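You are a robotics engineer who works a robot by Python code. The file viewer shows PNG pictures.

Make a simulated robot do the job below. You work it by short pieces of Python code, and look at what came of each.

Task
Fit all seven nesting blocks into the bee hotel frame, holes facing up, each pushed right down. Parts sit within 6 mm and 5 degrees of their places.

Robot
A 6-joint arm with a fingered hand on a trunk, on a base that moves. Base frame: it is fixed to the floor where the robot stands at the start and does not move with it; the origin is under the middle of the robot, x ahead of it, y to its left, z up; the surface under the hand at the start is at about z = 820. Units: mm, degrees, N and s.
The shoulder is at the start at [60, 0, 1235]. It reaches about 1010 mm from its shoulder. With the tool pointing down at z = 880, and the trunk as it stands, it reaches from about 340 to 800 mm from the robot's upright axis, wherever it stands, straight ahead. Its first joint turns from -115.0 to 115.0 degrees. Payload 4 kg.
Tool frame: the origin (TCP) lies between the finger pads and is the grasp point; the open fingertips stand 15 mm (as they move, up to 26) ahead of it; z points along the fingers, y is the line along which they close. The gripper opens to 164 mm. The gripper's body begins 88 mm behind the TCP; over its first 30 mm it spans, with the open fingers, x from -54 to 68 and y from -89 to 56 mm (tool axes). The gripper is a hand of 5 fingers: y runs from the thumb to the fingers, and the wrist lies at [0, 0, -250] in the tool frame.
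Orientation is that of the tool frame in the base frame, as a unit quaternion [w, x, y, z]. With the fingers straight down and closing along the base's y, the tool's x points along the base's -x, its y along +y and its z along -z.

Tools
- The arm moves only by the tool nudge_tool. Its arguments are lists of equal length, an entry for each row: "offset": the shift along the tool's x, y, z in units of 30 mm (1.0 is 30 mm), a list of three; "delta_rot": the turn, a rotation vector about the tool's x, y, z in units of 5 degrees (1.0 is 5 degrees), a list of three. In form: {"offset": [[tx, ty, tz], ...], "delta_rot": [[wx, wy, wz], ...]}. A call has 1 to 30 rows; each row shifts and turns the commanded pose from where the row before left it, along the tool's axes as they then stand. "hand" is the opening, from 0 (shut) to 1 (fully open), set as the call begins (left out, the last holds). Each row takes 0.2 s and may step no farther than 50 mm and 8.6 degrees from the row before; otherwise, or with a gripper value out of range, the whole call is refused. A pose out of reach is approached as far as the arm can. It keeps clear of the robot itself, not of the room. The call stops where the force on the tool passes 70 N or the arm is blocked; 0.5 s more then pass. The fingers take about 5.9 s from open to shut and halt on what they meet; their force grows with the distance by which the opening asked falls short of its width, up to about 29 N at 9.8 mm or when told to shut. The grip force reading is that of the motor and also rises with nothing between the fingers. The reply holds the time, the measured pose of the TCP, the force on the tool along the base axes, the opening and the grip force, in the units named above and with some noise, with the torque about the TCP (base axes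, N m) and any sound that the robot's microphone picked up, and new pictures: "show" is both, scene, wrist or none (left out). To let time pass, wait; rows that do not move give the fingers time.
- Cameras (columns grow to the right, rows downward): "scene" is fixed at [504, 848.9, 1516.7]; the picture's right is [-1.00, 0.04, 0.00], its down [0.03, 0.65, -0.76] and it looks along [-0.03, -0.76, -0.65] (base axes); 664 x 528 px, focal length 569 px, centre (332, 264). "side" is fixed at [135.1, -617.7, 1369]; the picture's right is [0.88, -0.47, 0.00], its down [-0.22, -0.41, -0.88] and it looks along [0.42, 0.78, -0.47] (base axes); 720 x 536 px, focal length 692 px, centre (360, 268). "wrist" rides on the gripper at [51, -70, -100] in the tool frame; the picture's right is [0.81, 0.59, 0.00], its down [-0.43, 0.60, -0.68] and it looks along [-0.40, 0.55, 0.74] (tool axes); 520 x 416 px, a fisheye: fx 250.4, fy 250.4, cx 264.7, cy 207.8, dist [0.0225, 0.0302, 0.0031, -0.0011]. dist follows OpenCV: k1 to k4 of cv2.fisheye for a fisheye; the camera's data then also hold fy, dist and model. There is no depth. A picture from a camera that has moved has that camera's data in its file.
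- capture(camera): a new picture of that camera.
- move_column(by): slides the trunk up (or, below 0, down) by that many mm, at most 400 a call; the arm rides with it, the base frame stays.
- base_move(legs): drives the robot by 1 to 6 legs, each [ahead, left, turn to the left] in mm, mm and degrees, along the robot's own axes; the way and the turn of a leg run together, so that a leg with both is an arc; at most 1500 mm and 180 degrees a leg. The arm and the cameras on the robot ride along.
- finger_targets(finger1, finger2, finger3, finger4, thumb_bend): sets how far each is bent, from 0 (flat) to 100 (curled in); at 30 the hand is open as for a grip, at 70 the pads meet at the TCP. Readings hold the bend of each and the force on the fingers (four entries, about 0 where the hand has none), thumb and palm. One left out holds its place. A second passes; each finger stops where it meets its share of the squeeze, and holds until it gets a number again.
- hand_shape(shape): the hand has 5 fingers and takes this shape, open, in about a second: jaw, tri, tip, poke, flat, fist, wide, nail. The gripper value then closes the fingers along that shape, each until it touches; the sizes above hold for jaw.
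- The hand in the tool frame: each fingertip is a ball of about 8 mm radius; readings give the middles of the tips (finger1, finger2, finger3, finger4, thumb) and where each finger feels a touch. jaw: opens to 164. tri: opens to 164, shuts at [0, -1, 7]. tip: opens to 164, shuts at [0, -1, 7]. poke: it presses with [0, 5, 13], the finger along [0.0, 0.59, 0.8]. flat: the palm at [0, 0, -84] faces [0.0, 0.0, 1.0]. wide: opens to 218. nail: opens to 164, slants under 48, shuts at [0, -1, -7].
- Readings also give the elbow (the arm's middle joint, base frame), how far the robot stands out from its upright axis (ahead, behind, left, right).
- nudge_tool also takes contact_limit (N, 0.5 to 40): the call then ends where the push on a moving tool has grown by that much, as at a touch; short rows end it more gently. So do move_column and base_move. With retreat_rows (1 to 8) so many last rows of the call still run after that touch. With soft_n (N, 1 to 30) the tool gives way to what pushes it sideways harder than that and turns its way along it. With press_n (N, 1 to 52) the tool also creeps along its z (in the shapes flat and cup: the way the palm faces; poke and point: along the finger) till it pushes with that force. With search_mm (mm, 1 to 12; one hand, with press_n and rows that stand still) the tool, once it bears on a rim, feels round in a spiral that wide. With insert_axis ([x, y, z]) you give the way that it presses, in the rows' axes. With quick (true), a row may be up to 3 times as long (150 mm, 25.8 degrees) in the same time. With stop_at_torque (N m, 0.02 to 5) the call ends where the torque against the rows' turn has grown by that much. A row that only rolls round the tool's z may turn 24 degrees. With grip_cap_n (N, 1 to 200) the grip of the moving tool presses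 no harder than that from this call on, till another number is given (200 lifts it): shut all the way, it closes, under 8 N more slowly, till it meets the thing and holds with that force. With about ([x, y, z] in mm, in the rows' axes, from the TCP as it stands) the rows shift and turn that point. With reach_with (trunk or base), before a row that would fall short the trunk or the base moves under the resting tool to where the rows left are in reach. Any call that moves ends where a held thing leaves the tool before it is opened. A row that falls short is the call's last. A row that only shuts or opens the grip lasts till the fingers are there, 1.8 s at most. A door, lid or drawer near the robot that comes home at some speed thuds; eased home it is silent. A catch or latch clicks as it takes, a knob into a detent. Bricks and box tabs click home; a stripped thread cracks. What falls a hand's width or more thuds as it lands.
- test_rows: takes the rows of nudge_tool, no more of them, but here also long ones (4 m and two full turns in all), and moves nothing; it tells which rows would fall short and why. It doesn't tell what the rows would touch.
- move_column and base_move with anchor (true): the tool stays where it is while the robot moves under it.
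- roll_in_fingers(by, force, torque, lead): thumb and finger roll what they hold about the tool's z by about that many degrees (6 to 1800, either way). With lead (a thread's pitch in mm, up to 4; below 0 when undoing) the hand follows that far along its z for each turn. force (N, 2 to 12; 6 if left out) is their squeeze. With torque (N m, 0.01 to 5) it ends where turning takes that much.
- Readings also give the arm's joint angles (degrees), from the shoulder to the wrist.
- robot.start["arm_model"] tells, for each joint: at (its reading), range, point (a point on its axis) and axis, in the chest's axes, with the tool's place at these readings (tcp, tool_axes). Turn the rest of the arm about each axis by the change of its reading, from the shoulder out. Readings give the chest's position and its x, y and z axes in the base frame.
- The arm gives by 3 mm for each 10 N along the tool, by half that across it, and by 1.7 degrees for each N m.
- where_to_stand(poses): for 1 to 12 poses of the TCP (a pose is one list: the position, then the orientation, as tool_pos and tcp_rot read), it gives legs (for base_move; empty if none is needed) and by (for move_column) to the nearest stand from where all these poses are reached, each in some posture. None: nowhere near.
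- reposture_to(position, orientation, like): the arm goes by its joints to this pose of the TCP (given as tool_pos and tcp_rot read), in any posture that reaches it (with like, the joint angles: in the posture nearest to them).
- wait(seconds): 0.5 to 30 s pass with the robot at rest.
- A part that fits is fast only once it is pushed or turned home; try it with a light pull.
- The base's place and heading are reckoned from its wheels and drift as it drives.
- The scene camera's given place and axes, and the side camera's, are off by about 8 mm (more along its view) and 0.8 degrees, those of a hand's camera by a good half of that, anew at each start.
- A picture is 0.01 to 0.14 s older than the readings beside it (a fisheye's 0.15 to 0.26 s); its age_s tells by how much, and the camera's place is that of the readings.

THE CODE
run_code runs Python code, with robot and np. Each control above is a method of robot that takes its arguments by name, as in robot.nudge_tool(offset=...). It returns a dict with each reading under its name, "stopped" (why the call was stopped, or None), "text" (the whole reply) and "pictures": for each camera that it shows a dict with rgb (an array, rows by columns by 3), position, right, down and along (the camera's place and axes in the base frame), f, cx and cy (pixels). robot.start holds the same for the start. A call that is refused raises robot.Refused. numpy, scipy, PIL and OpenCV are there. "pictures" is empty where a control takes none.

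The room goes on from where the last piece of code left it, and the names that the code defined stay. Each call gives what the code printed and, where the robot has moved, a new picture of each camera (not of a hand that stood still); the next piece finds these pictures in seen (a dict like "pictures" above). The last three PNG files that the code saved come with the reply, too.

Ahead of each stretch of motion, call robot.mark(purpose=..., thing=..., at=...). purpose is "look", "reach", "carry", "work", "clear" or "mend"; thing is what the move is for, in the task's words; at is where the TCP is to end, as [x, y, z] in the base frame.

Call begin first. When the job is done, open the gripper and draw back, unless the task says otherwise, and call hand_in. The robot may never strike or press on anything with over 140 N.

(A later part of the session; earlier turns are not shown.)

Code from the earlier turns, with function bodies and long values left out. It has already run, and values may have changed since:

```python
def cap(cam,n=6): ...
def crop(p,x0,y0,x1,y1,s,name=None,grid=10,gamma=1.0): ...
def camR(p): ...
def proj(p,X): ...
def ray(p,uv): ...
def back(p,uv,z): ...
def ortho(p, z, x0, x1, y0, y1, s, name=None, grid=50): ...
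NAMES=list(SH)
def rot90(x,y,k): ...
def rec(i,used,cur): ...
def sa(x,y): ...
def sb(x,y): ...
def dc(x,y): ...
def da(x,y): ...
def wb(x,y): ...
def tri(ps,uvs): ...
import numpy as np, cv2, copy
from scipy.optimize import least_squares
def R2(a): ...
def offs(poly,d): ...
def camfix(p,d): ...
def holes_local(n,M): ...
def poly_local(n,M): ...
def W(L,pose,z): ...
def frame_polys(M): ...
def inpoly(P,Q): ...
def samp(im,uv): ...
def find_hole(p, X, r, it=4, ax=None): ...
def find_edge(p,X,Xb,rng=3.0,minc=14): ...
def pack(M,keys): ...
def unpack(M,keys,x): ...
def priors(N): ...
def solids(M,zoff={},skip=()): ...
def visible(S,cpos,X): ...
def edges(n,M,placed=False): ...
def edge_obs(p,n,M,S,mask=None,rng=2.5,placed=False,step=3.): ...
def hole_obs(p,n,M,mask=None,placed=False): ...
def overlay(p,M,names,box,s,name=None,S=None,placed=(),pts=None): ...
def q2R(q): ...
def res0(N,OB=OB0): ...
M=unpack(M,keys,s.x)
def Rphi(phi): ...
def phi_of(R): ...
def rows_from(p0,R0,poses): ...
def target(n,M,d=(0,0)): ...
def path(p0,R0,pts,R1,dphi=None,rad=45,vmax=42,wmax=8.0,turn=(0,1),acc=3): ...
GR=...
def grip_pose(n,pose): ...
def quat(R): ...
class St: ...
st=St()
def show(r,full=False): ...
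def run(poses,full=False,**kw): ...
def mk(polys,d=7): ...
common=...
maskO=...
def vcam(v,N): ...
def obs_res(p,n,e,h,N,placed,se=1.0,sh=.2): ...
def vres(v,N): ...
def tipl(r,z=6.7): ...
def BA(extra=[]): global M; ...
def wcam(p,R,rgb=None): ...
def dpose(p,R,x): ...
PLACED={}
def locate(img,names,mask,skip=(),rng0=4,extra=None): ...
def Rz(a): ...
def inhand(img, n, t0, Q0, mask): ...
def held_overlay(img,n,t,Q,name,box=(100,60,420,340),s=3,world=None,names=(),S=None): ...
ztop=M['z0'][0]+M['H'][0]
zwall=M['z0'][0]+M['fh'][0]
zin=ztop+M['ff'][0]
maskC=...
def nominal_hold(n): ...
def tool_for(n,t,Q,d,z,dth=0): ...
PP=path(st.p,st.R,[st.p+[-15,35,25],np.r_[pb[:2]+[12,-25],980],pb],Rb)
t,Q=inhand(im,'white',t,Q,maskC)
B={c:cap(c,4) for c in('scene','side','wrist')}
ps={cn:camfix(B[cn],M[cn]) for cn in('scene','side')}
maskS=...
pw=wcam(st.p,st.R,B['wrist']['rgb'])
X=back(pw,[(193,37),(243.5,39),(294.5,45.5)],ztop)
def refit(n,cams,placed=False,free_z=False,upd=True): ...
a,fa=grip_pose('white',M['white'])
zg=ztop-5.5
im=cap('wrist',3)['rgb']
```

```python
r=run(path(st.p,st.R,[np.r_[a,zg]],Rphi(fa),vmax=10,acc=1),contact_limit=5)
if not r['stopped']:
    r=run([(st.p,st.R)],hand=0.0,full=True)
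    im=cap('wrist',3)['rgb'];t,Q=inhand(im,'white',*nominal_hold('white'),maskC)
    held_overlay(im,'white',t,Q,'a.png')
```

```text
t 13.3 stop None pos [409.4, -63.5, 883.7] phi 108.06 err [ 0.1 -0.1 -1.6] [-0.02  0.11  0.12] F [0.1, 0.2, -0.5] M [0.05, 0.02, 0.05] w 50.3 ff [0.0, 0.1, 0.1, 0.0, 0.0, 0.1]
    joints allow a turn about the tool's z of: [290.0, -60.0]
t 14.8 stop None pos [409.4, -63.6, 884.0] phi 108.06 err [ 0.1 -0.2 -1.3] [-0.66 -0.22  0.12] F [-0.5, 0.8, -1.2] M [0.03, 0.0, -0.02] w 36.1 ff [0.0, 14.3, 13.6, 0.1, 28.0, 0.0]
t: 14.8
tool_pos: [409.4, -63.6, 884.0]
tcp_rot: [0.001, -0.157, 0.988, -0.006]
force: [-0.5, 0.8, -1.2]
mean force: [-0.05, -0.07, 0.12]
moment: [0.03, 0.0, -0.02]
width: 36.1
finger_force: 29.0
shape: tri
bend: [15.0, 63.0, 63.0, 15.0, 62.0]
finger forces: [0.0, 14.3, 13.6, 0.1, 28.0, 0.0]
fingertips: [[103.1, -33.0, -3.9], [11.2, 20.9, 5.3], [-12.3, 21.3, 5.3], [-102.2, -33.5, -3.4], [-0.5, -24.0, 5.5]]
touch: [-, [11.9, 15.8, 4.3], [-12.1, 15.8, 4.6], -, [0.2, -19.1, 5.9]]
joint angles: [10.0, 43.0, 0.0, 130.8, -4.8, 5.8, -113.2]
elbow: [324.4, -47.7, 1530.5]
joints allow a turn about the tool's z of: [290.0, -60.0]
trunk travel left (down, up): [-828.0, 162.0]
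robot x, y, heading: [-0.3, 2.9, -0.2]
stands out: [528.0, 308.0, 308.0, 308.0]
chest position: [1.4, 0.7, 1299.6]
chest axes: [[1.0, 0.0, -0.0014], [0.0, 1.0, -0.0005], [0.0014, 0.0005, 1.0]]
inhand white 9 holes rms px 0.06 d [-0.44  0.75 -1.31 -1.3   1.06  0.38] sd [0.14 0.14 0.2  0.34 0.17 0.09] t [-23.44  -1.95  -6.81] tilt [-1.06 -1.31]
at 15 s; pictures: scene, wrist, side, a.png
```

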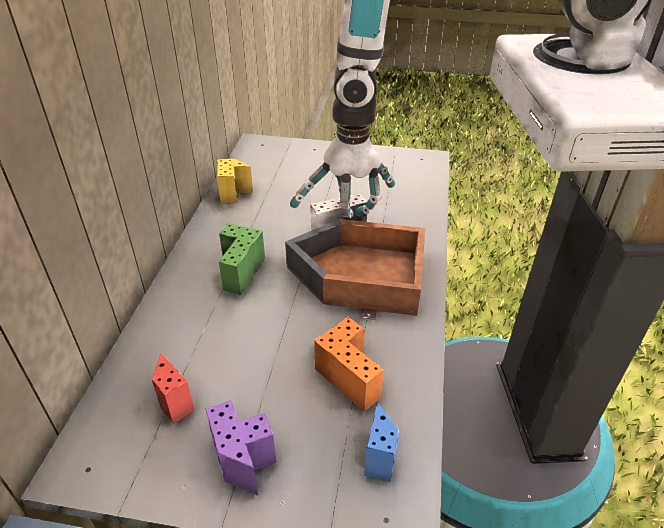

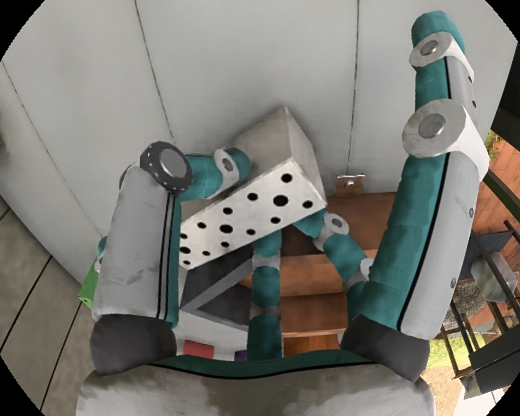

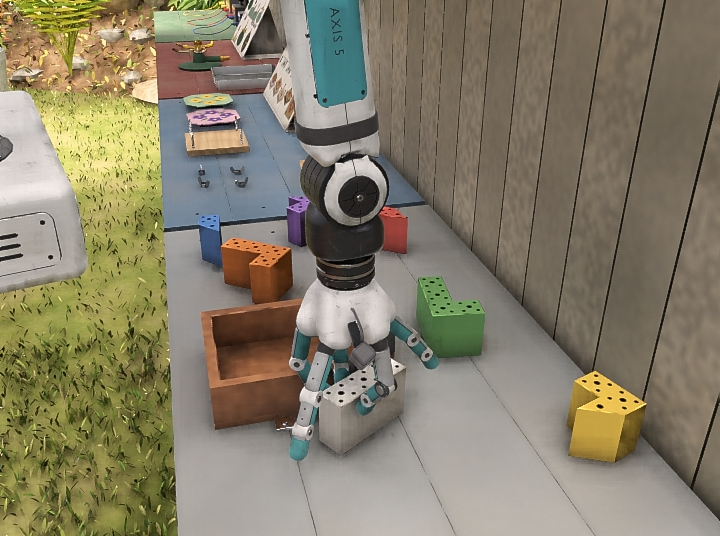

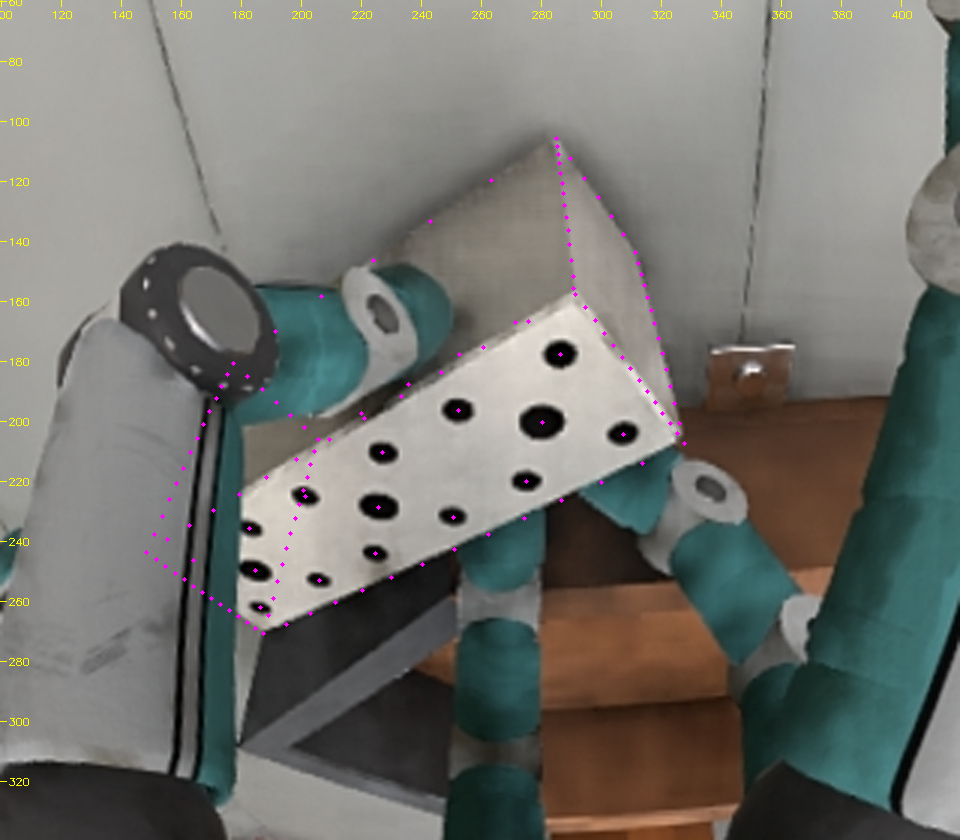

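```python
robot.mark(purpose='carry',thing='white nesting block',at=tool_for('white',t,Q,(0,0),zin)[0].round(1).tolist())
r=run([(st.p+[0,0,1.5*i],st.R) for i in range(1,13)],full=True)
im=cap('wrist',3)['rgb'];t,Q=inhand(im,'white',t,Q,maskC)
im=cap('wrist',3)['rgb'];t,Q=inhand(im,'white',t,Q,maskC)
held_overlay(im,'white',t,Q,'a.png');
```

```text
t 17.6 stop None pos [408.5, -62.5, 900.9] phi 108.06 err [-0.8  0.9 -2.4] [-0.68 -0.11  0.12] F [-0.1, 0.6, -1.9] M [-0.04, 0.04, -0.02] w 35.9 ff [0.0, 16.0, 15.3, 0.0, 31.3, 0.0]
t: 17.6
tool_pos: [408.5, -62.5, 900.9]
tcp_rot: [0.0, -0.157, 0.988, -0.006]
force: [-0.1, 0.6, -1.9]
moment: [-0.04, 0.04, -0.02]
width: 35.9
finger_force: 29.2
shape: tri
bend: [27.0, 63.0, 63.0, 27.0, 61.0]
finger forces: [0.0, 16.0, 15.3, 0.0, 31.3, 0.0]
fingertips: [[88.9, -29.1, 4.8], [13.4, 20.2, 4.9], [-12.9, 19.6, 5.2], [-90.4, -29.2, 5.4], [-0.5, -24.0, 5.5]]
touch: [-, [13.0, 14.8, 4.7], [-13.2, 15.5, 5.3], -, [0.4, -20.2, 6.1]]
joint angles: [9.9, 39.7, 0.0, 132.0, -3.7, 7.9, -114.3]
elbow: [314.5, -43.8, 1549.8]
joints allow a turn about the tool's z of: [290.0, -60.0]
trunk travel left (down, up): [-828.0, 162.0]
robot x, y, heading: [-0.3, 2.9, -0.2]
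stands out: [514.0, 308.0, 308.0, 308.0]
chest position: [1.3, 0.8, 1299.6]
chest axes: [[1.0, 0.0, -0.0014], [0.0, 1.0, -0.0006], [0.0014, 0.0006, 1.0]]
inhand white 10 holes rms px 0.05 d [ 0.05 -0.89  0.34 -0.1   0.5  -0.46] sd [0.1  0.1  0.14 0.25 0.12 0.08] t [-23.39  -2.84  -6.47] tilt [-1.57 -1.39]
inhand white 10 holes rms px 0.05 d [ 0. -0. -0. -0.  0. -0.] sd [0.1  0.1  0.14 0.25 0.12 0.08] t [-23.39  -2.84  -6.47] tilt [-1.57 -1.39]
at 18 s; pictures: scene, wrist, side, a.png
```

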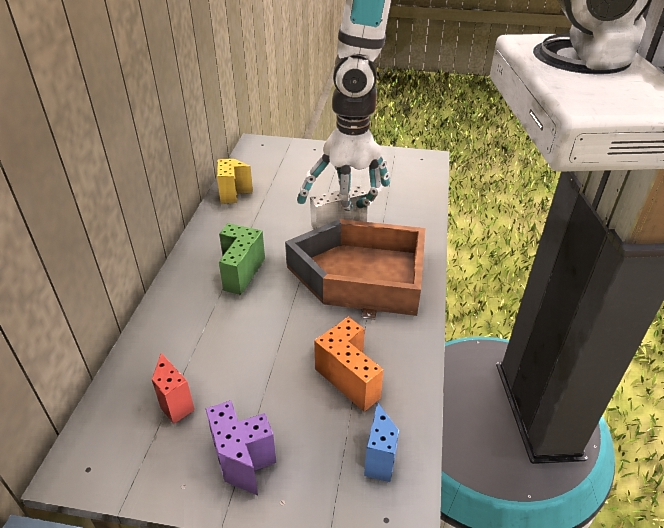

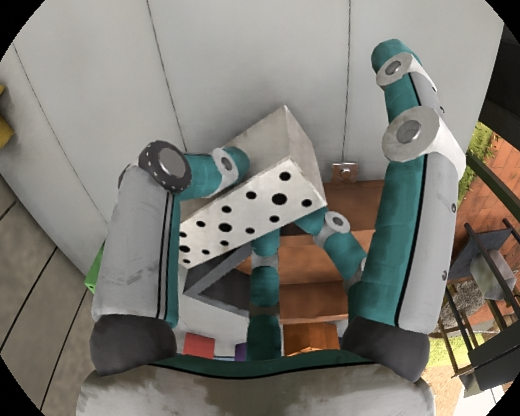

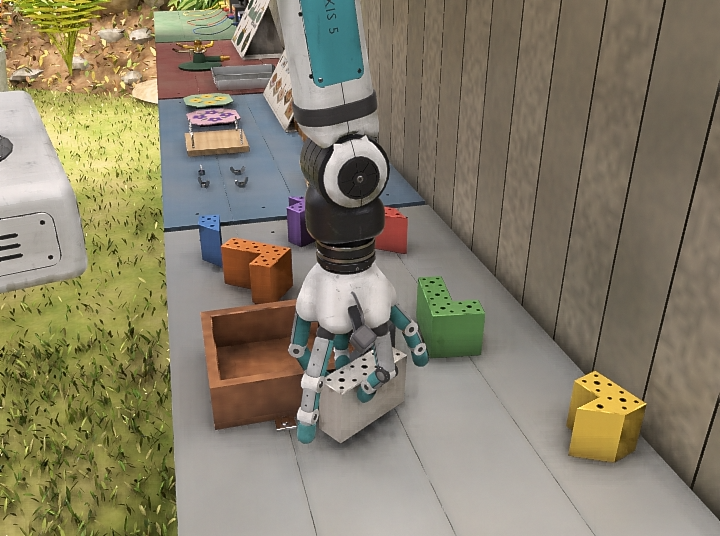

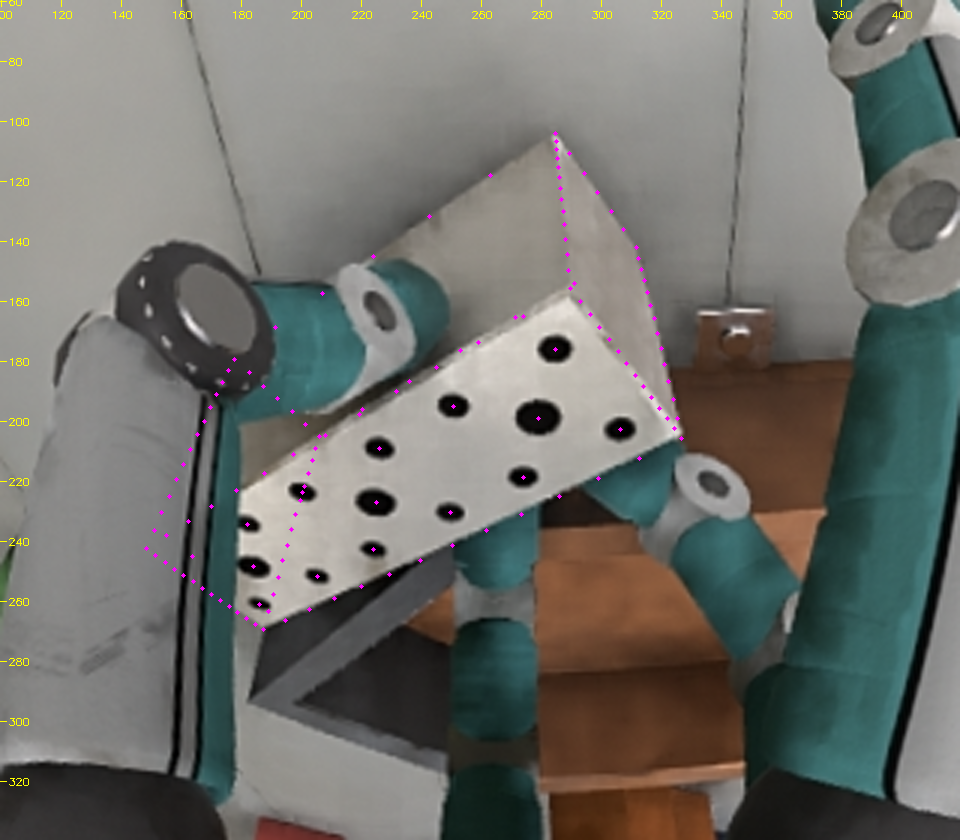

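```python
pb,Rb=tool_for('white',t,Q,(5,5),zwall+68+14)
PP=path(st.p,st.R,[np.r_[st.p[:2]+[0,-3],968],np.r_[pb[:2]+[12,-25],966],pb],Rb,rad=[(22,30),(20,20)],vmax=26,wmax=7,turn=(.2,1))
print(len(PP),robot.test_rows(**rows_from(st.p,st.R,PP))['text'])
r=run(PP,full=True)
if not r['stopped']:
    im=cap('wrist',3)['rgb'];t,Q=inhand(im,'white',t,Q,maskC)
    held_overlay(im,'white',t,Q,'a.png',box=(0,0,520,416),s=2,world=(st.p,st.R),names=['frame'],S=solids(M,PLACED,['white']));
```

```text
13 would fall short: row 11 (row 11: joint 3 at its end (1 is at the shoulder); short by 21.0 mm and 7.0 degrees; the last pose is in reach with the trunk moved by 50.0 mm; with reach_with the robot looks for a place from which the rows are in reach)
fingertips at the last pose, as now bent (base frame): [[334.0, -10.0, 948.0], [304.0, 76.0, 948.0], [310.0, 101.0, 949.0], [375.0, 165.0, 952.0], [350.0, 78.0, 949.0]]
t 20.2 stop None pos [344.9, 50.2, 961.9] phi 154.00 err [ 19.  -33.    4.5] [ -0.79   0.26 -13.05] F [-0.1, -0.7, -0.9] M [-0.02, 0.0, -0.01] w 35.9 ff [0.0, 17.3, 16.3, 0.0, 33.6, 0.0]
t: 20.2
tool_pos: [344.9, 50.2, 961.9]
tcp_rot: [0.012, -0.53, 0.848, -0.007]
force: [-0.1, -0.7, -0.9]
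moment: [-0.02, 0.0, -0.01]
width: 35.9
finger_force: 29.0
shape: tri
bend: [27.0, 63.0, 63.0, 27.0, 61.0]
finger forces: [0.0, 17.3, 16.3, 0.0, 33.6, 0.0]
fingertips: [[88.9, -29.1, 4.8], [12.6, 19.5, 5.1], [-12.7, 19.6, 5.0], [-90.4, -29.2, 5.4], [0.0, -24.9, 6.3]]
touch: [-, [13.6, 14.1, 5.2], [-12.5, 13.6, 5.1], -, [-0.6, -20.8, 6.1]]
joint angles: [-10.0, 24.3, 0.0, 146.8, -0.9, 7.3, -143.1]
elbow: [237.7, 31.6, 1602.9]
out of reach, approached as far as the arm can: row 11 (row 11: joint 3 at its end (1 is at the shoulder); short by 20.0 mm and 7.0 degrees)
joints allow a turn about the tool's z of: [320.0, -30.0]
trunk travel left (down, up): [-828.0, 162.0]
robot x, y, heading: [-0.3, 2.9, -0.2]
stands out: [424.0, 308.0, 308.0, 308.0]
chest position: [0.8, 1.2, 1299.6]
chest axes: [[1.0, 0.0, -0.001], [0.0, 1.0, -0.0009], [0.001, 0.0009, 1.0]]
inhand white 11 holes rms px 0.03 d [ 0.09 -0.76  0.07 -0.13 -0.33 -0.07] sd [0.09 0.09 0.12 0.21 0.11 0.07] t [-23.3   -3.6   -6.41] tilt [-1.25 -1.52]
at 20 s; pictures: scene, wrist, side, a.png
```

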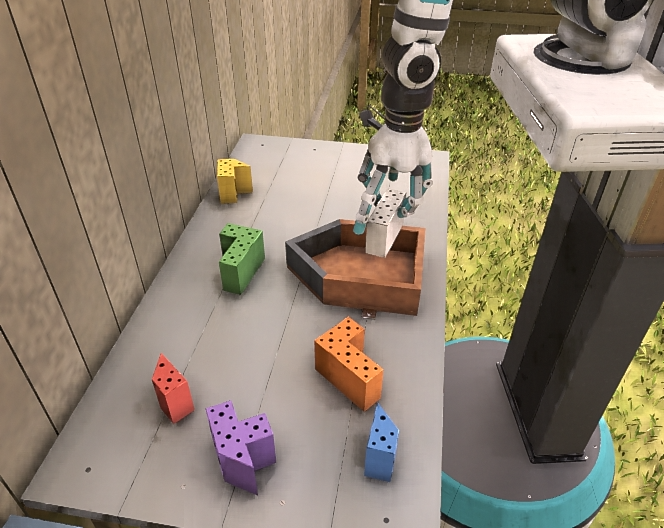

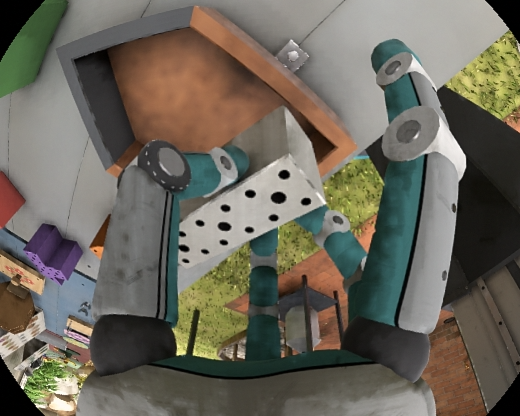

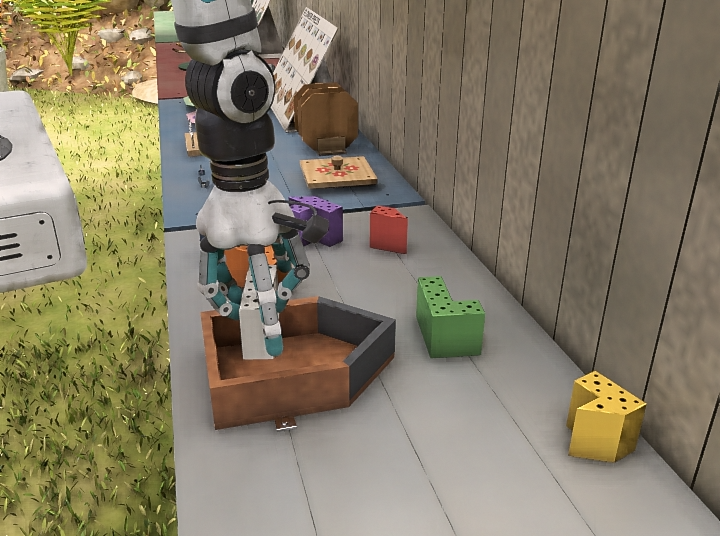

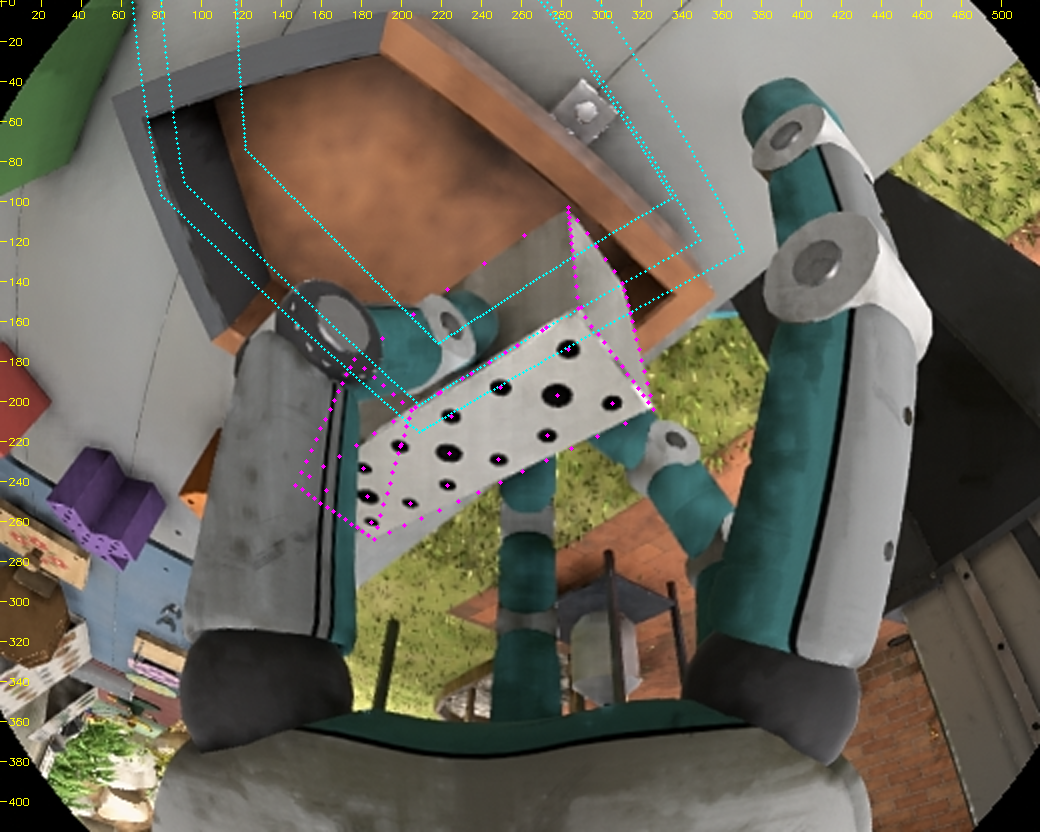

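```python
r=st.last;st.p=np.array(r['tool_pos']);st.R=q2R(r['tcp_rot'])
tr=robot.test_rows(offset=[[0,0,0]],delta_rot=[[0,0,0]]);print(tr)
print((np.array(r['fingertips'])@st.R.T+st.p).round(1))
maskH=maskC|mk([[(370,50),(385,35),(412,42),(435,110),(400,125),(385,100)]])
st.p,st.R=locate(im,['frame'],maskH|mk([[(160,240),(285,98),(300,110),(330,205),(190,275)]]),skip=['white'])
print(st.p,phi_of(st.R),np.degrees(st.R[:2,2]))
def tool_flat(n,t,Q,d,z):
    p,R=tool_for(n,t,Q,d,z);R2_=Rphi(phi_of(R));mid=t+Q@[0,0,-34]
    return p+R@mid-R2_@mid,R2_
p1,R1=tool_flat('white',t,Q,(8,14),zin+36);p2,_=tool_flat('white',t,Q,(3.5,3.5),zin+7.5)
PP=path(st.p,st.R,[p1,p2],R1,rad=15,vmax=14,wmax=5,turn=(0,.5),acc=2)
print(len(PP),p1,p2,robot.test_rows(**rows_from(st.p,st.R,PP))['text'])
def corners(n,t,Q,p,R):
    P=poly_local(n,M);L=np.r_[np.c_[P,np.zeros(len(P))],np.c_[P,np.full(len(P),-M['H'][0])]];X=(t+L@Q.T)@R.T+p
    return np.c_[(X[:,:2]-M['frame'][:2])@R2(M['frame'][2]),X[:,2]]
for p,R in PP: c=corners('white',t,Q,p,R);print(c.min(0).round(1),c.max(0).round(1))
```

```text
{'stopped': None, 'text': 'every row is in reach\nfingertips at the last pose, as now bent (base frame): [[333.0, -43.0, 955.0], [323.0, 46.0, 955.0], [335.0, 70.0, 956.0], [412.0, 118.0, 958.0], [369.0, 39.0, 956.0]]', 'every row is in reach': '', 'fingertips at the last pose, as now bent (base frame)': [[333.0, -43.0, 955.0], [323.0, 46.0, 955.0], [335.0, 70.0, 956.0], [412.0, 118.0, 958.0], [369.0, 39.0, 956.0]], 'pictures': {}}
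[[332.2 -42.5 956.7]
 [322.   47.4 956.2]
 [333.   70.2 956.6]
 [410.9 118.7 958.4]
 [367.4  39.3 956.2]]
locate d [ 2.79 -1.54  1.09  0.05  0.43  0.16] sd [0.56 0.3  0.49 0.14 0.22 0.11] n 211 rms 0.64
[347.69207245  48.65564108 962.99293248] 154.16854956967768 [1.15711009 0.10399261]
7 [334.06883428  78.94717048 928.8337451 ] [324.83494757  85.67289248 900.3337451 ] every row is in reach
fingertips at the last pose, as now bent (base frame): [[331.0, -7.0, 893.0], [302.0, 78.0, 893.0], [308.0, 104.0, 893.0], [373.0, 168.0, 894.0], [348.0, 81.0, 892.0]]
[-41.8 -44.9 896.1] [ 69.4   9.6 965.9]
[-48.9 -48.7 886.4] [ 61.2  -1.2 956.8]
[-55.5 -52.3 876.7] [ 52.9 -12.1 947.7]
[-61.3 -56.6 866.5] [ 46.1 -20.3 937.7]
[-65.1 -61.5 855.2] [ 42.3 -25.2 926.4]
[-67.1 -66.  843.2] [ 40.3 -29.6 914.4]
[-68.  -68.2 837.1] [ 39.4 -31.9 908.4]
at 20 s; pictures: scene, wrist, side
```

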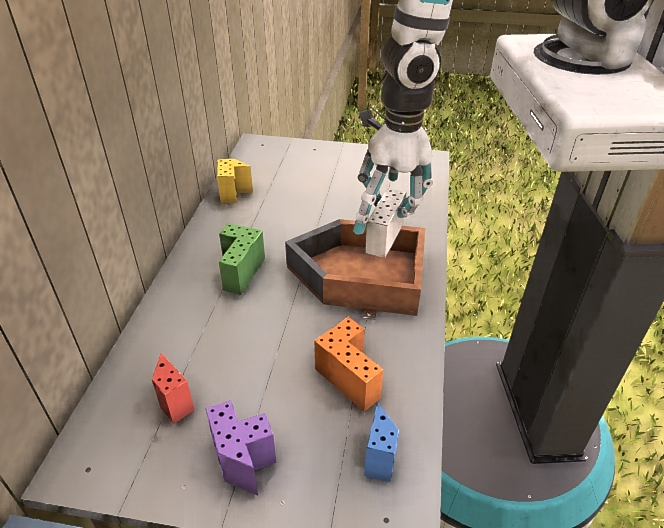

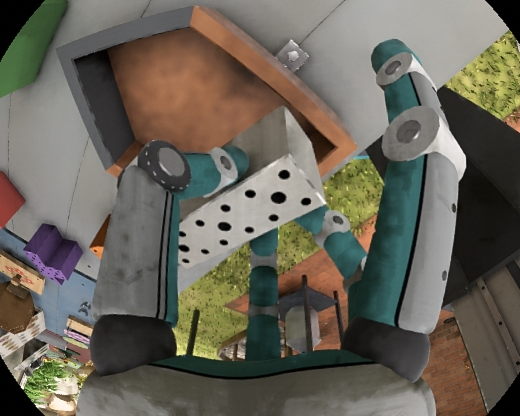

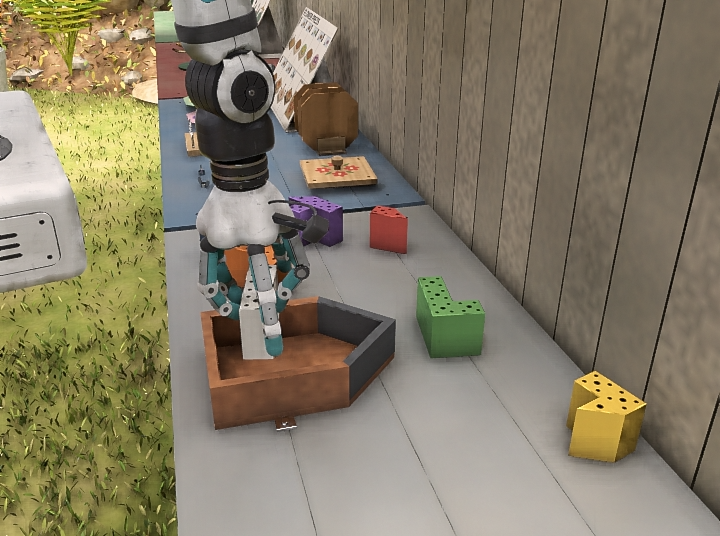

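```python
_run=run
def run(poses,full=False,test=True,**kw):
    if test:
        tx=robot.test_rows(**rows_from(st.p,st.R,poses[:30]))['text']
        if not tx.startswith('every row'): raise RuntimeError(tx)
    return _run(poses,full,**kw)
r=run(PP,contact_limit=6,full=True)
im=cap('wrist',3)['rgb'];t,Q=inhand(im,'white',t,Q,maskC)
def held_mask(n,t,Q,d=9):
    c=wcam(np.zeros(3),np.eye(3));P=poly_local(n,M);m=np.zeros((416,520),np.uint8);H=M['H'][0]
    def fill(V):
        V=np.array(V);D=np.concatenate([np.linspace(V[i-1],V[i],8) for i in range(len(V))]);cv2.fillPoly(m,[proj(c,t+D@Q.T).round().astype(np.int32)],1)
    fill(np.c_[P,np.zeros(len(P))])
    for i in range(len(P)): fill([np.r_[P[i-1],0],np.r_[P[i],0],np.r_[P[i],-H],np.r_[P[i-1],-H]])
    return cv2.dilate(m,np.ones((d,d)))>0
pv,Rv=locate(im,['frame'],maskH|held_mask('white',t,Q),skip=['white'])
print(corners('white',t,Q,pv,Rv).round(1))
held_overlay(im,'white',t,Q,'a.png',box=(0,0,520,416),s=2,world=(pv,Rv),names=['frame'],S=solids(M,PLACED,['white']));
```

```text
t 24.3 stop None pos [323.0, 86.2, 897.6] phi 166.76 err [-1.8  0.5 -2.7] [ 0.05 -0.25 -0.2 ] F [-1.0, -0.1, -0.8] M [-0.07, 0.03, 0.0] w 36.3 ff [0.1, 16.8, 16.7, 0.0, 33.8, 0.1]
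t: 24.3
tool_pos: [323.0, 86.2, 897.6]
tcp_rot: [0.002, -0.621, 0.784, -0.001]
force: [-1.0, -0.1, -0.8]
moment: [-0.07, 0.03, 0.0]
width: 36.3
finger_force: 28.8
shape: tri
bend: [27.0, 63.0, 63.0, 27.0, 61.0]
finger forces: [0.1, 16.8, 16.7, 0.0, 33.8, 0.1]
fingertips: [[88.9, -29.1, 4.8], [14.5, 18.4, 4.4], [-14.0, 18.5, 4.8], [-90.4, -29.2, 5.4], [0.7, -26.0, 6.5]]
touch: [-, [14.4, 13.9, 5.1], [-13.5, 14.4, 5.6], -, [0.1, -20.9, 5.5]]
joint angles: [-17.9, 38.0, 0.0, 143.7, 0.0, -1.9, -148.9]
elbow: [293.5, 76.5, 1555.5]
joints allow a turn about the tool's z of: [350.0, -50.0]
trunk travel left (down, up): [-828.0, 162.0]
robot x, y, heading: [-0.3, 2.9, -0.2]
stands out: [406.0, 308.0, 308.0, 308.0]
chest position: [1.7, 1.8, 1300.1]
chest axes: [[1.0, 0.0, -0.0012], [0.0, 1.0, -0.0013], [0.0012, 0.0013, 1.0]]
inhand white 11 holes rms px 0.04 d [-0.03 -0.48 -0.02 -0.14 -0.1   0.16] sd [0.09 0.09 0.13 0.2  0.11 0.07] t [-23.33  -4.08  -6.42] tilt [-1.15 -1.67]
locate d [ 1.54  0.03  1.01 -1.09  0.21  0.06] sd [0.65 0.22 0.5  0.21 0.29 0.18] n 111 rms 0.85
[[-68.6 -64.4 905.7]
 [ 37.3 -64.5 909.9]
 [ 37.4 -30.  908.9]
 [-68.5 -29.8 904.7]
 [-65.9 -66.3 837.8]
 [ 39.9 -66.5 841.9]
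 [ 40.  -31.9 841. ]
 [-65.8 -31.8 836.8]]
at 24 s; pictures: scene, wrist, side, a.png
```

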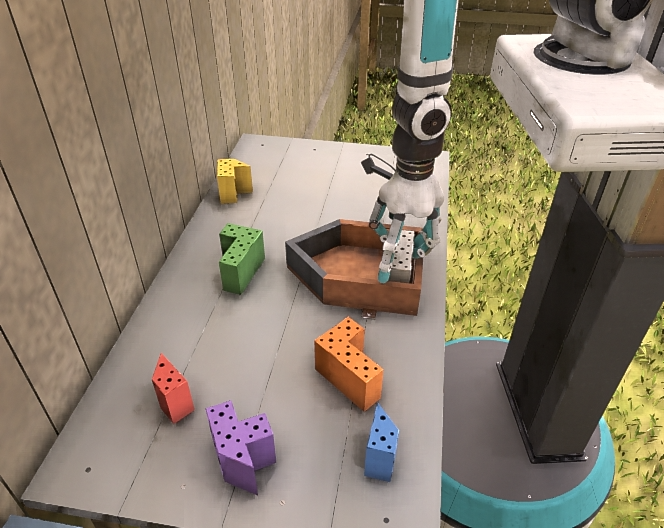

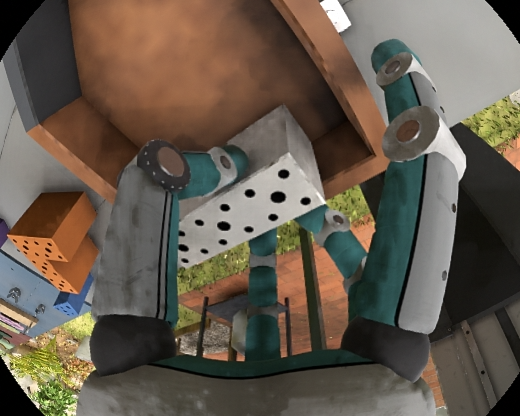

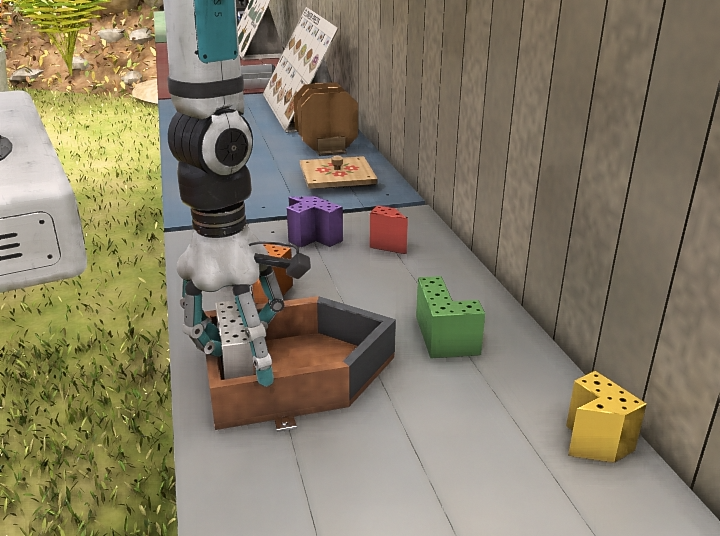

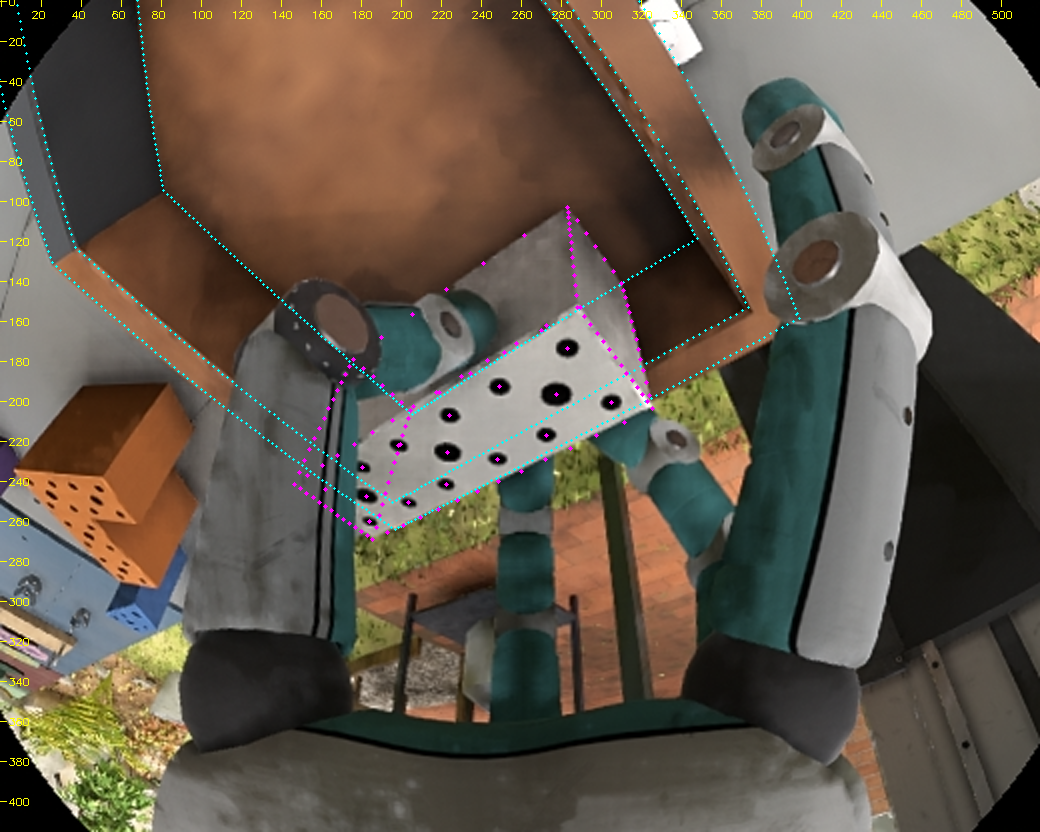

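```python
NV=[dict(im=B['wrist']['rgb'],p=np.array([388.15,2.87,978.8]),R=q2R([0.002,-0.51,0.86,-0.007]),mask=maskS|mk([[(165,5),(330,5),(320,80),(165,68)]]),names=['frame','green','red']),
    dict(im=im,p=st.p.copy(),R=q2R(st.last['tcp_rot']),mask=maskH|held_mask('white',t,Q),names=['frame','orange'])]
Sx=solids(M,skip=['white']);fk=['fc','fw','fh','ff','frame'];N=dict(M)
for i in range(len(NV)): N['n%d'%i]=np.zeros(6)
ks=fk+['n%d'%i for i in range(len(NV))]
for rng in(4,3,2):
    for i,v in enumerate(NV):
        p=wcam(*dpose(v['p'],v['R'],N['n%d'%i]),v['im']);v['ob']=[(n,edge_obs(p,n,N,Sx,v['mask'],rng=rng),None if n=='frame' else hole_obs(p,n,N,v['mask'])) for n in v['names']]
    def f(x):
        K=unpack(N,ks,x);r=[(K['frame']-M['frame'])/[.3,.3,.1],(K['fh']-M['fh'])/.5]
        for i,v in enumerate(NV):
            p=wcam(*dpose(v['p'],v['R'],K['n%d'%i]));r.append(K['n%d'%i]/[2,2,2,.2,.2,.3])
            for n,e,h in v['ob']: r+=obs_res(p,n,e,h,K,False)
        return np.concatenate(r)
    s=least_squares(f,pack(N,ks),loss='soft_l1');N=unpack(N,ks,s.x)
sd=unpack(N,ks,np.sqrt(np.diag(np.linalg.inv(s.jac.T@s.jac))))
for k in ks: print(k,N[k].round(2),sd[k].round(2))
for i,v in enumerate(NV):
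    p=wcam(*dpose(v['p'],v['R'],N['n%d'%i]),v['im'])
    for n,e,h in v['ob']:
        rr=obs_res(p,n,e,h,N,False);print(i,n,[(len(x),x.std().round(2)) for x in rr])
        if n=='frame': print({int(k):(int((e[0]==k).sum()),float(np.median(rr[0][e[0]==k]).round(2))) for k in set(e[0])})
overlay(p,N,['frame','orange'],(0,0,420,320),3,'a.png',Sx);crop(im,0,0,420,320,3,'b.png',grid=20,gamma=.6);
```

```text
fc [1.45] [0.19]
fw [12.37] [0.14]
fh [59.87] [0.33]
ff [7.34] [0.49]
frame [ 378.14   81.85 -102.82] [0.2  0.25 0.07]
n0 [ 0.2  -0.57 -0.15  0.42  0.23 -0.23] [0.31 0.16 0.35 0.05 0.08 0.04]
n1 [ 0.8  -0.99 -0.54  0.1   0.06 -0.06] [0.28 0.22 0.37 0.07 0.12 0.07]
0 frame [(214, np.float64(0.55))]
{0: (2, 0.77), 1: (25, -0.42), 2: (18, 0.45), 3: (17, -0.56), 4: (8, 1.16), 5: (2, -0.1), 6: (25, 0.04), 7: (24, -0.05), 8: (20, -0.31), 9: (8, -0.31), 11: (5, -0.32), 12: (21, 0.51), 15: (4, 0.3), 18: (15, -0.0), 21: (9, 0.08), 22: (2, 0.19), 23: (9, 0.07)}
0 green [(83, np.float64(0.53)), (36, np.float64(0.22))]
0 red [(39, np.float64(0.55)), (12, np.float64(0.66))]
1 frame [(84, np.float64(1.03))]
{0: (4, -0.89), 1: (11, -0.35), 3: (8, -0.79), 4: (11, 2.41), 5: (4, -0.24), 6: (9, 0.49), 8: (9, -0.32), 9: (6, -0.48), 18: (16, -0.0), 19: (6, -0.15)}
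1 orange [(135, np.float64(0.68)), (40, np.float64(0.5))]
at 24 s; pictures: a.png, b.png
```

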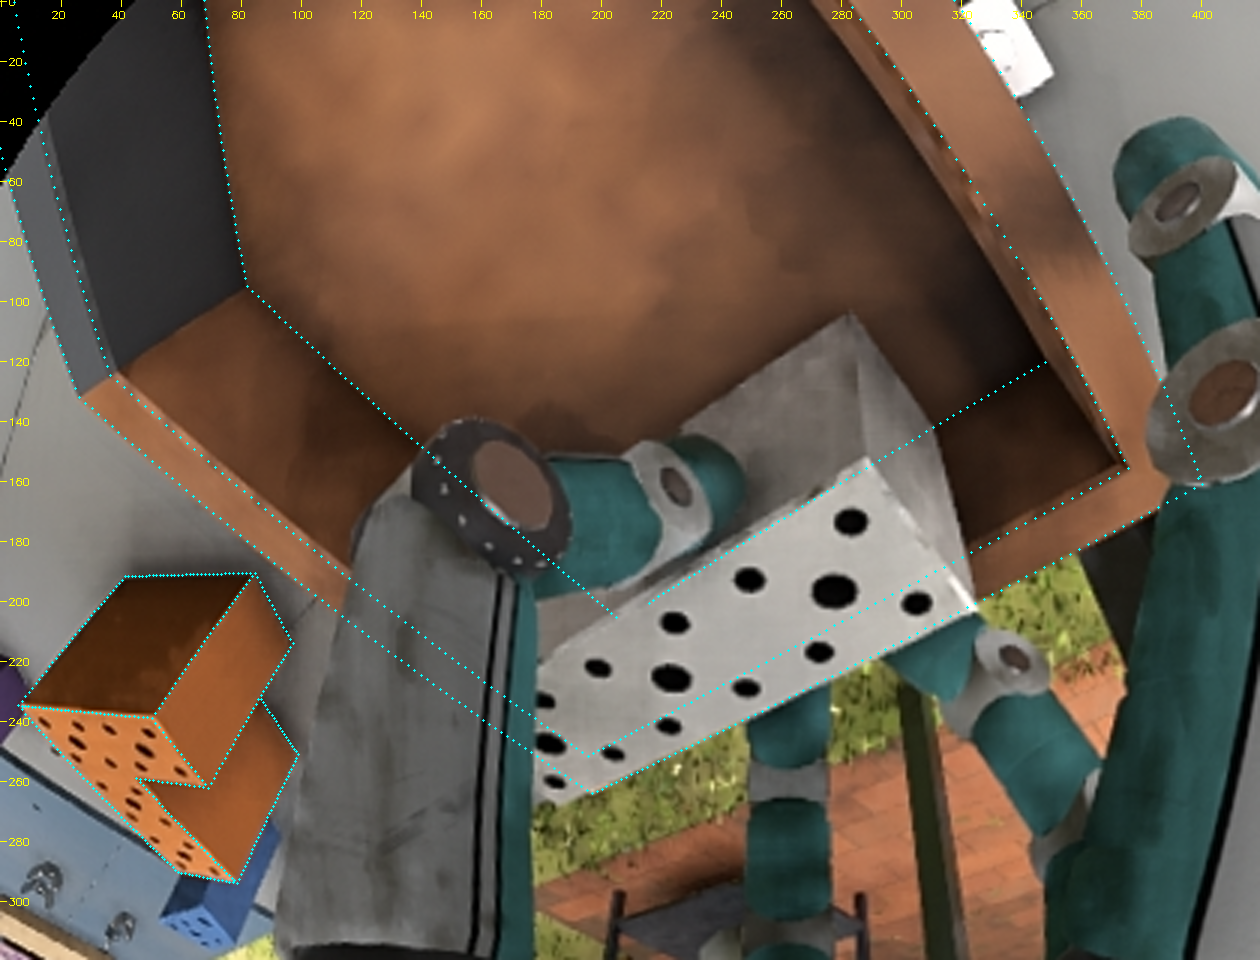

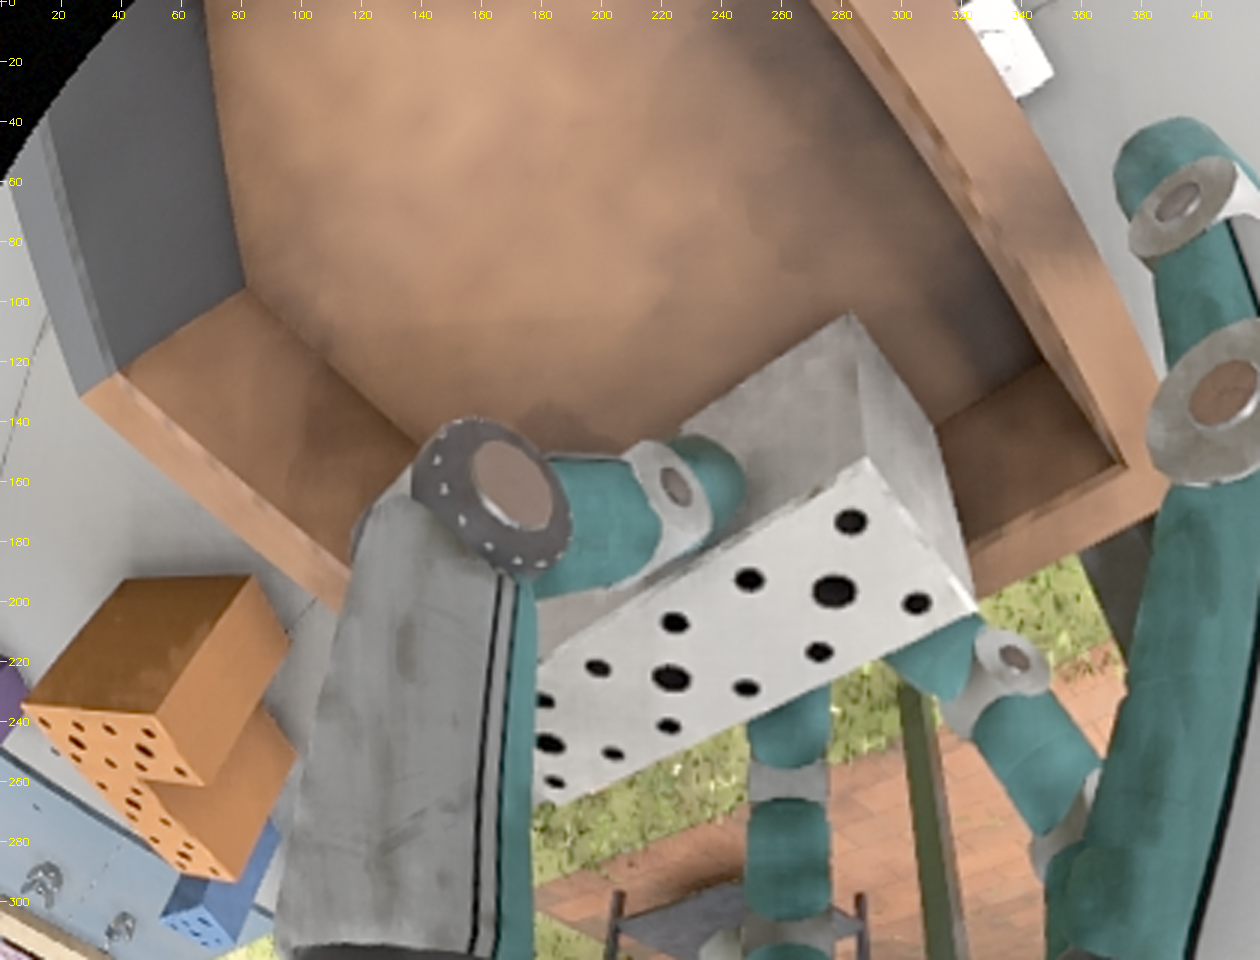

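```python
M['fc']=np.array([1.3]);M['fw']=np.array([12.5]);M['ff']=np.array([7.8]);zin=ztop+7.8
_edge_obs=edge_obs
def edge_obs(p,n,M,S,mask=None,rng=2.5,placed=False,step=3.):
    e=_edge_obs(p,n,M,S,mask,rng,placed,step)
    if e is None: return e
    k=e[0]>=5 if n=='frame' else np.full(len(e[0]),not placed)
    return tuple(x[k] for x in e)
st.p=st.p+N['n1'][:3]
c=corners('white',t,Q,st.p,st.R);print(c.round(1))
wall=2*M['c'][0]+M['fc'][0]
def F2B(d): return np.r_[R2(M['frame'][2])@np.array(d[:2],float),d[2] if len(d)>2 else 0]
d=np.array([-wall-c[:,0].min()-1.0,-wall-c[:,1].min()-1.5,-2.3]);print(d)
r=run([(st.p+F2B(d)*k,st.R) for k in(.4,.75,1)],contact_limit=8)
im=cap('wrist',3)['rgb'];t,Q=inhand(im,'white',t,Q,maskC)
pv,Rv=locate(im,['frame','orange'],maskH|held_mask('white',t,Q),skip=['white'])
print(corners('white',t,Q,pv,Rv).round(1))
```

```text
[[-67.3 -64.8 905.7]
 [ 38.6 -65.1 907.8]
 [ 38.7 -30.5 906.8]
 [-67.2 -30.2 904.6]
 [-66.  -66.8 837.7]
 [ 39.9 -67.  839.8]
 [ 40.  -32.5 838.8]
 [-65.9 -32.2 836.7]]
[-6.33378694 -7.13347406 -2.3       ]
t 25.3 stop None pos [319.3, 94.4, 896.5] phi 166.76 err [-0.8  1.9 -1. ] [ 0.03 -0.41 -0.2 ] F [1.5, -1.7, -0.5] M [-0.08, -0.13, 0.01] w 36.2 ff [0.1, 16.5, 16.6, 0.0, 35.4, 0.1]
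    touch: [-, [13.7, 14.8, 6.6], [-13.1, 13.4, 5.6], -, [0.3, -21.1, 6.8]]
    joints allow a turn about the tool's z of: [330.0, -40.0]
inhand white 11 holes rms px 0.04 d [ 0.02  0.21  0.33  0.74  0.79 -0.42] sd [0.09 0.09 0.13 0.21 0.11 0.07] t [-23.31  -3.87  -6.09] tilt [-1.95 -0.92]
locate d [ 1.29 -2.71  0.79  0.18 -0.12 -0.21] sd [0.25 0.18 0.28 0.05 0.12 0.06] n 241 rms 0.48
[[-71.2 -70.4 903.1]
 [ 34.7 -70.3 906.3]
 [ 34.7 -35.7 905.8]
 [-71.2 -35.8 902.6]
 [-69.1 -71.4 835.1]
 [ 36.8 -71.3 838.3]
 [ 36.8 -36.8 837.8]
 [-69.1 -36.8 834.6]]
at 25 s; pictures: scene, wrist, side
```

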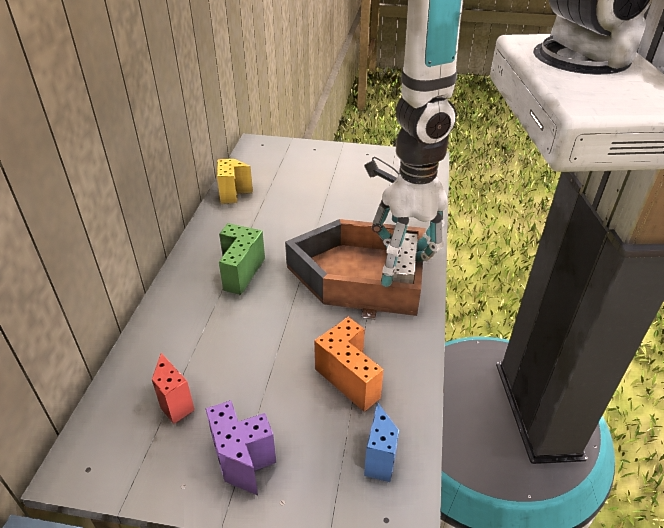

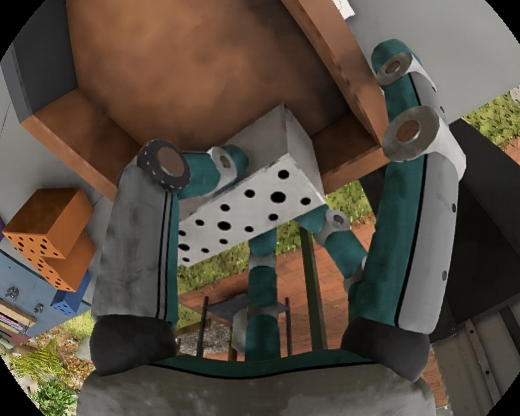

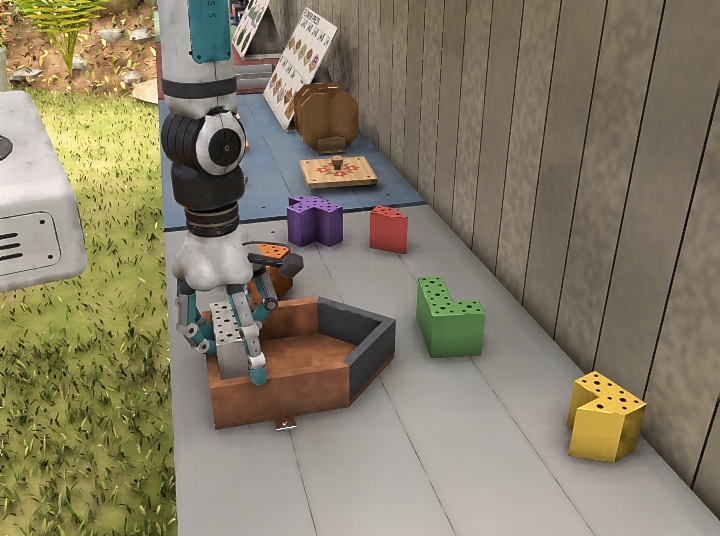

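```python
robot.mark(purpose='clear',thing='white nesting block',at=(st.p+[0,0,20]).round(1).tolist())
r=run([(st.p,st.R)],hand=0.28)
T=target('white',M)
robot.mark(purpose='work',thing='white nesting block',at=[*T[:2].round(1).tolist(),round(zin+14,1)])
r=run([(st.p+[0,0,10],st.R),(st.p+[0,0,22],st.R)])
B={c:cap(c,3) for c in('scene','side','wrist')};ps={cn:camfix(B[cn],M[cn]) for cn in('scene','side')}
M['white']=target('white',M,(1,0));PLACED['white']=0
refit('white',[(ps['scene'],None),(ps['side'],None)],placed=True,free_z=True)
def rel(n):
    T=target(n,M);return np.r_[(M[n][:2]-T[:2])@R2(M['frame'][2]),(M[n][2]-T[2]+180)%360-180].round(2)
print(rel('white'))
im=B['wrist']['rgb'];pv,Rv=locate(im,['frame','orange','white'],maskO|maskC)
overlay(wcam(pv,Rv,im),M,['white','frame','orange'],(0,0,520,416),2,'a.png',solids(M,PLACED),PLACED);
```

```text
t 26.8 stop None pos [317.2, 92.9, 896.0] phi 166.76 err [-2.9  0.4 -1.5] [ 0.05 -0.25 -0.2 ] F [0.1, -0.7, 1.8] M [0.04, 0.04, -0.01] w 47.1 ff [0.0, 0.8, 1.5, 0.0, 0.0, 0.0]
    mean force: [1.11, -0.96, 1.59]
    touch: [-, [13.5, 23.4, 13.9], [-13.5, 23.8, 14.1], -, -]
    joints allow a turn about the tool's z of: [330.0, -40.0]
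t 27.7 stop None pos [318.6, 93.9, 917.7] phi 166.76 err [-1.5  1.4 -1.8] [ 0.05 -0.25 -0.2 ] F [-0.3, -0.5, -0.2] M [0.0, 0.01, 0.01] w 47.0 ff [0.1, 0.1, 0.0, 0.0, 0.0, 0.1]
    joints allow a turn about the tool's z of: [360.0, -130.0]
white holes [14, 15] pose [329.14 111.67  77.05   2.29] moved [-0.56  1.41 -0.08] rms 0.53
[-0.25 -0.86 -0.08]
locate d [-0.7  -1.8  -2.96  0.44 -0.63 -0.18] sd [0.13 0.14 0.21 0.04 0.08 0.03] n 232 rms 0.79
at 28 s; pictures: scene, wrist, side, a.png
```

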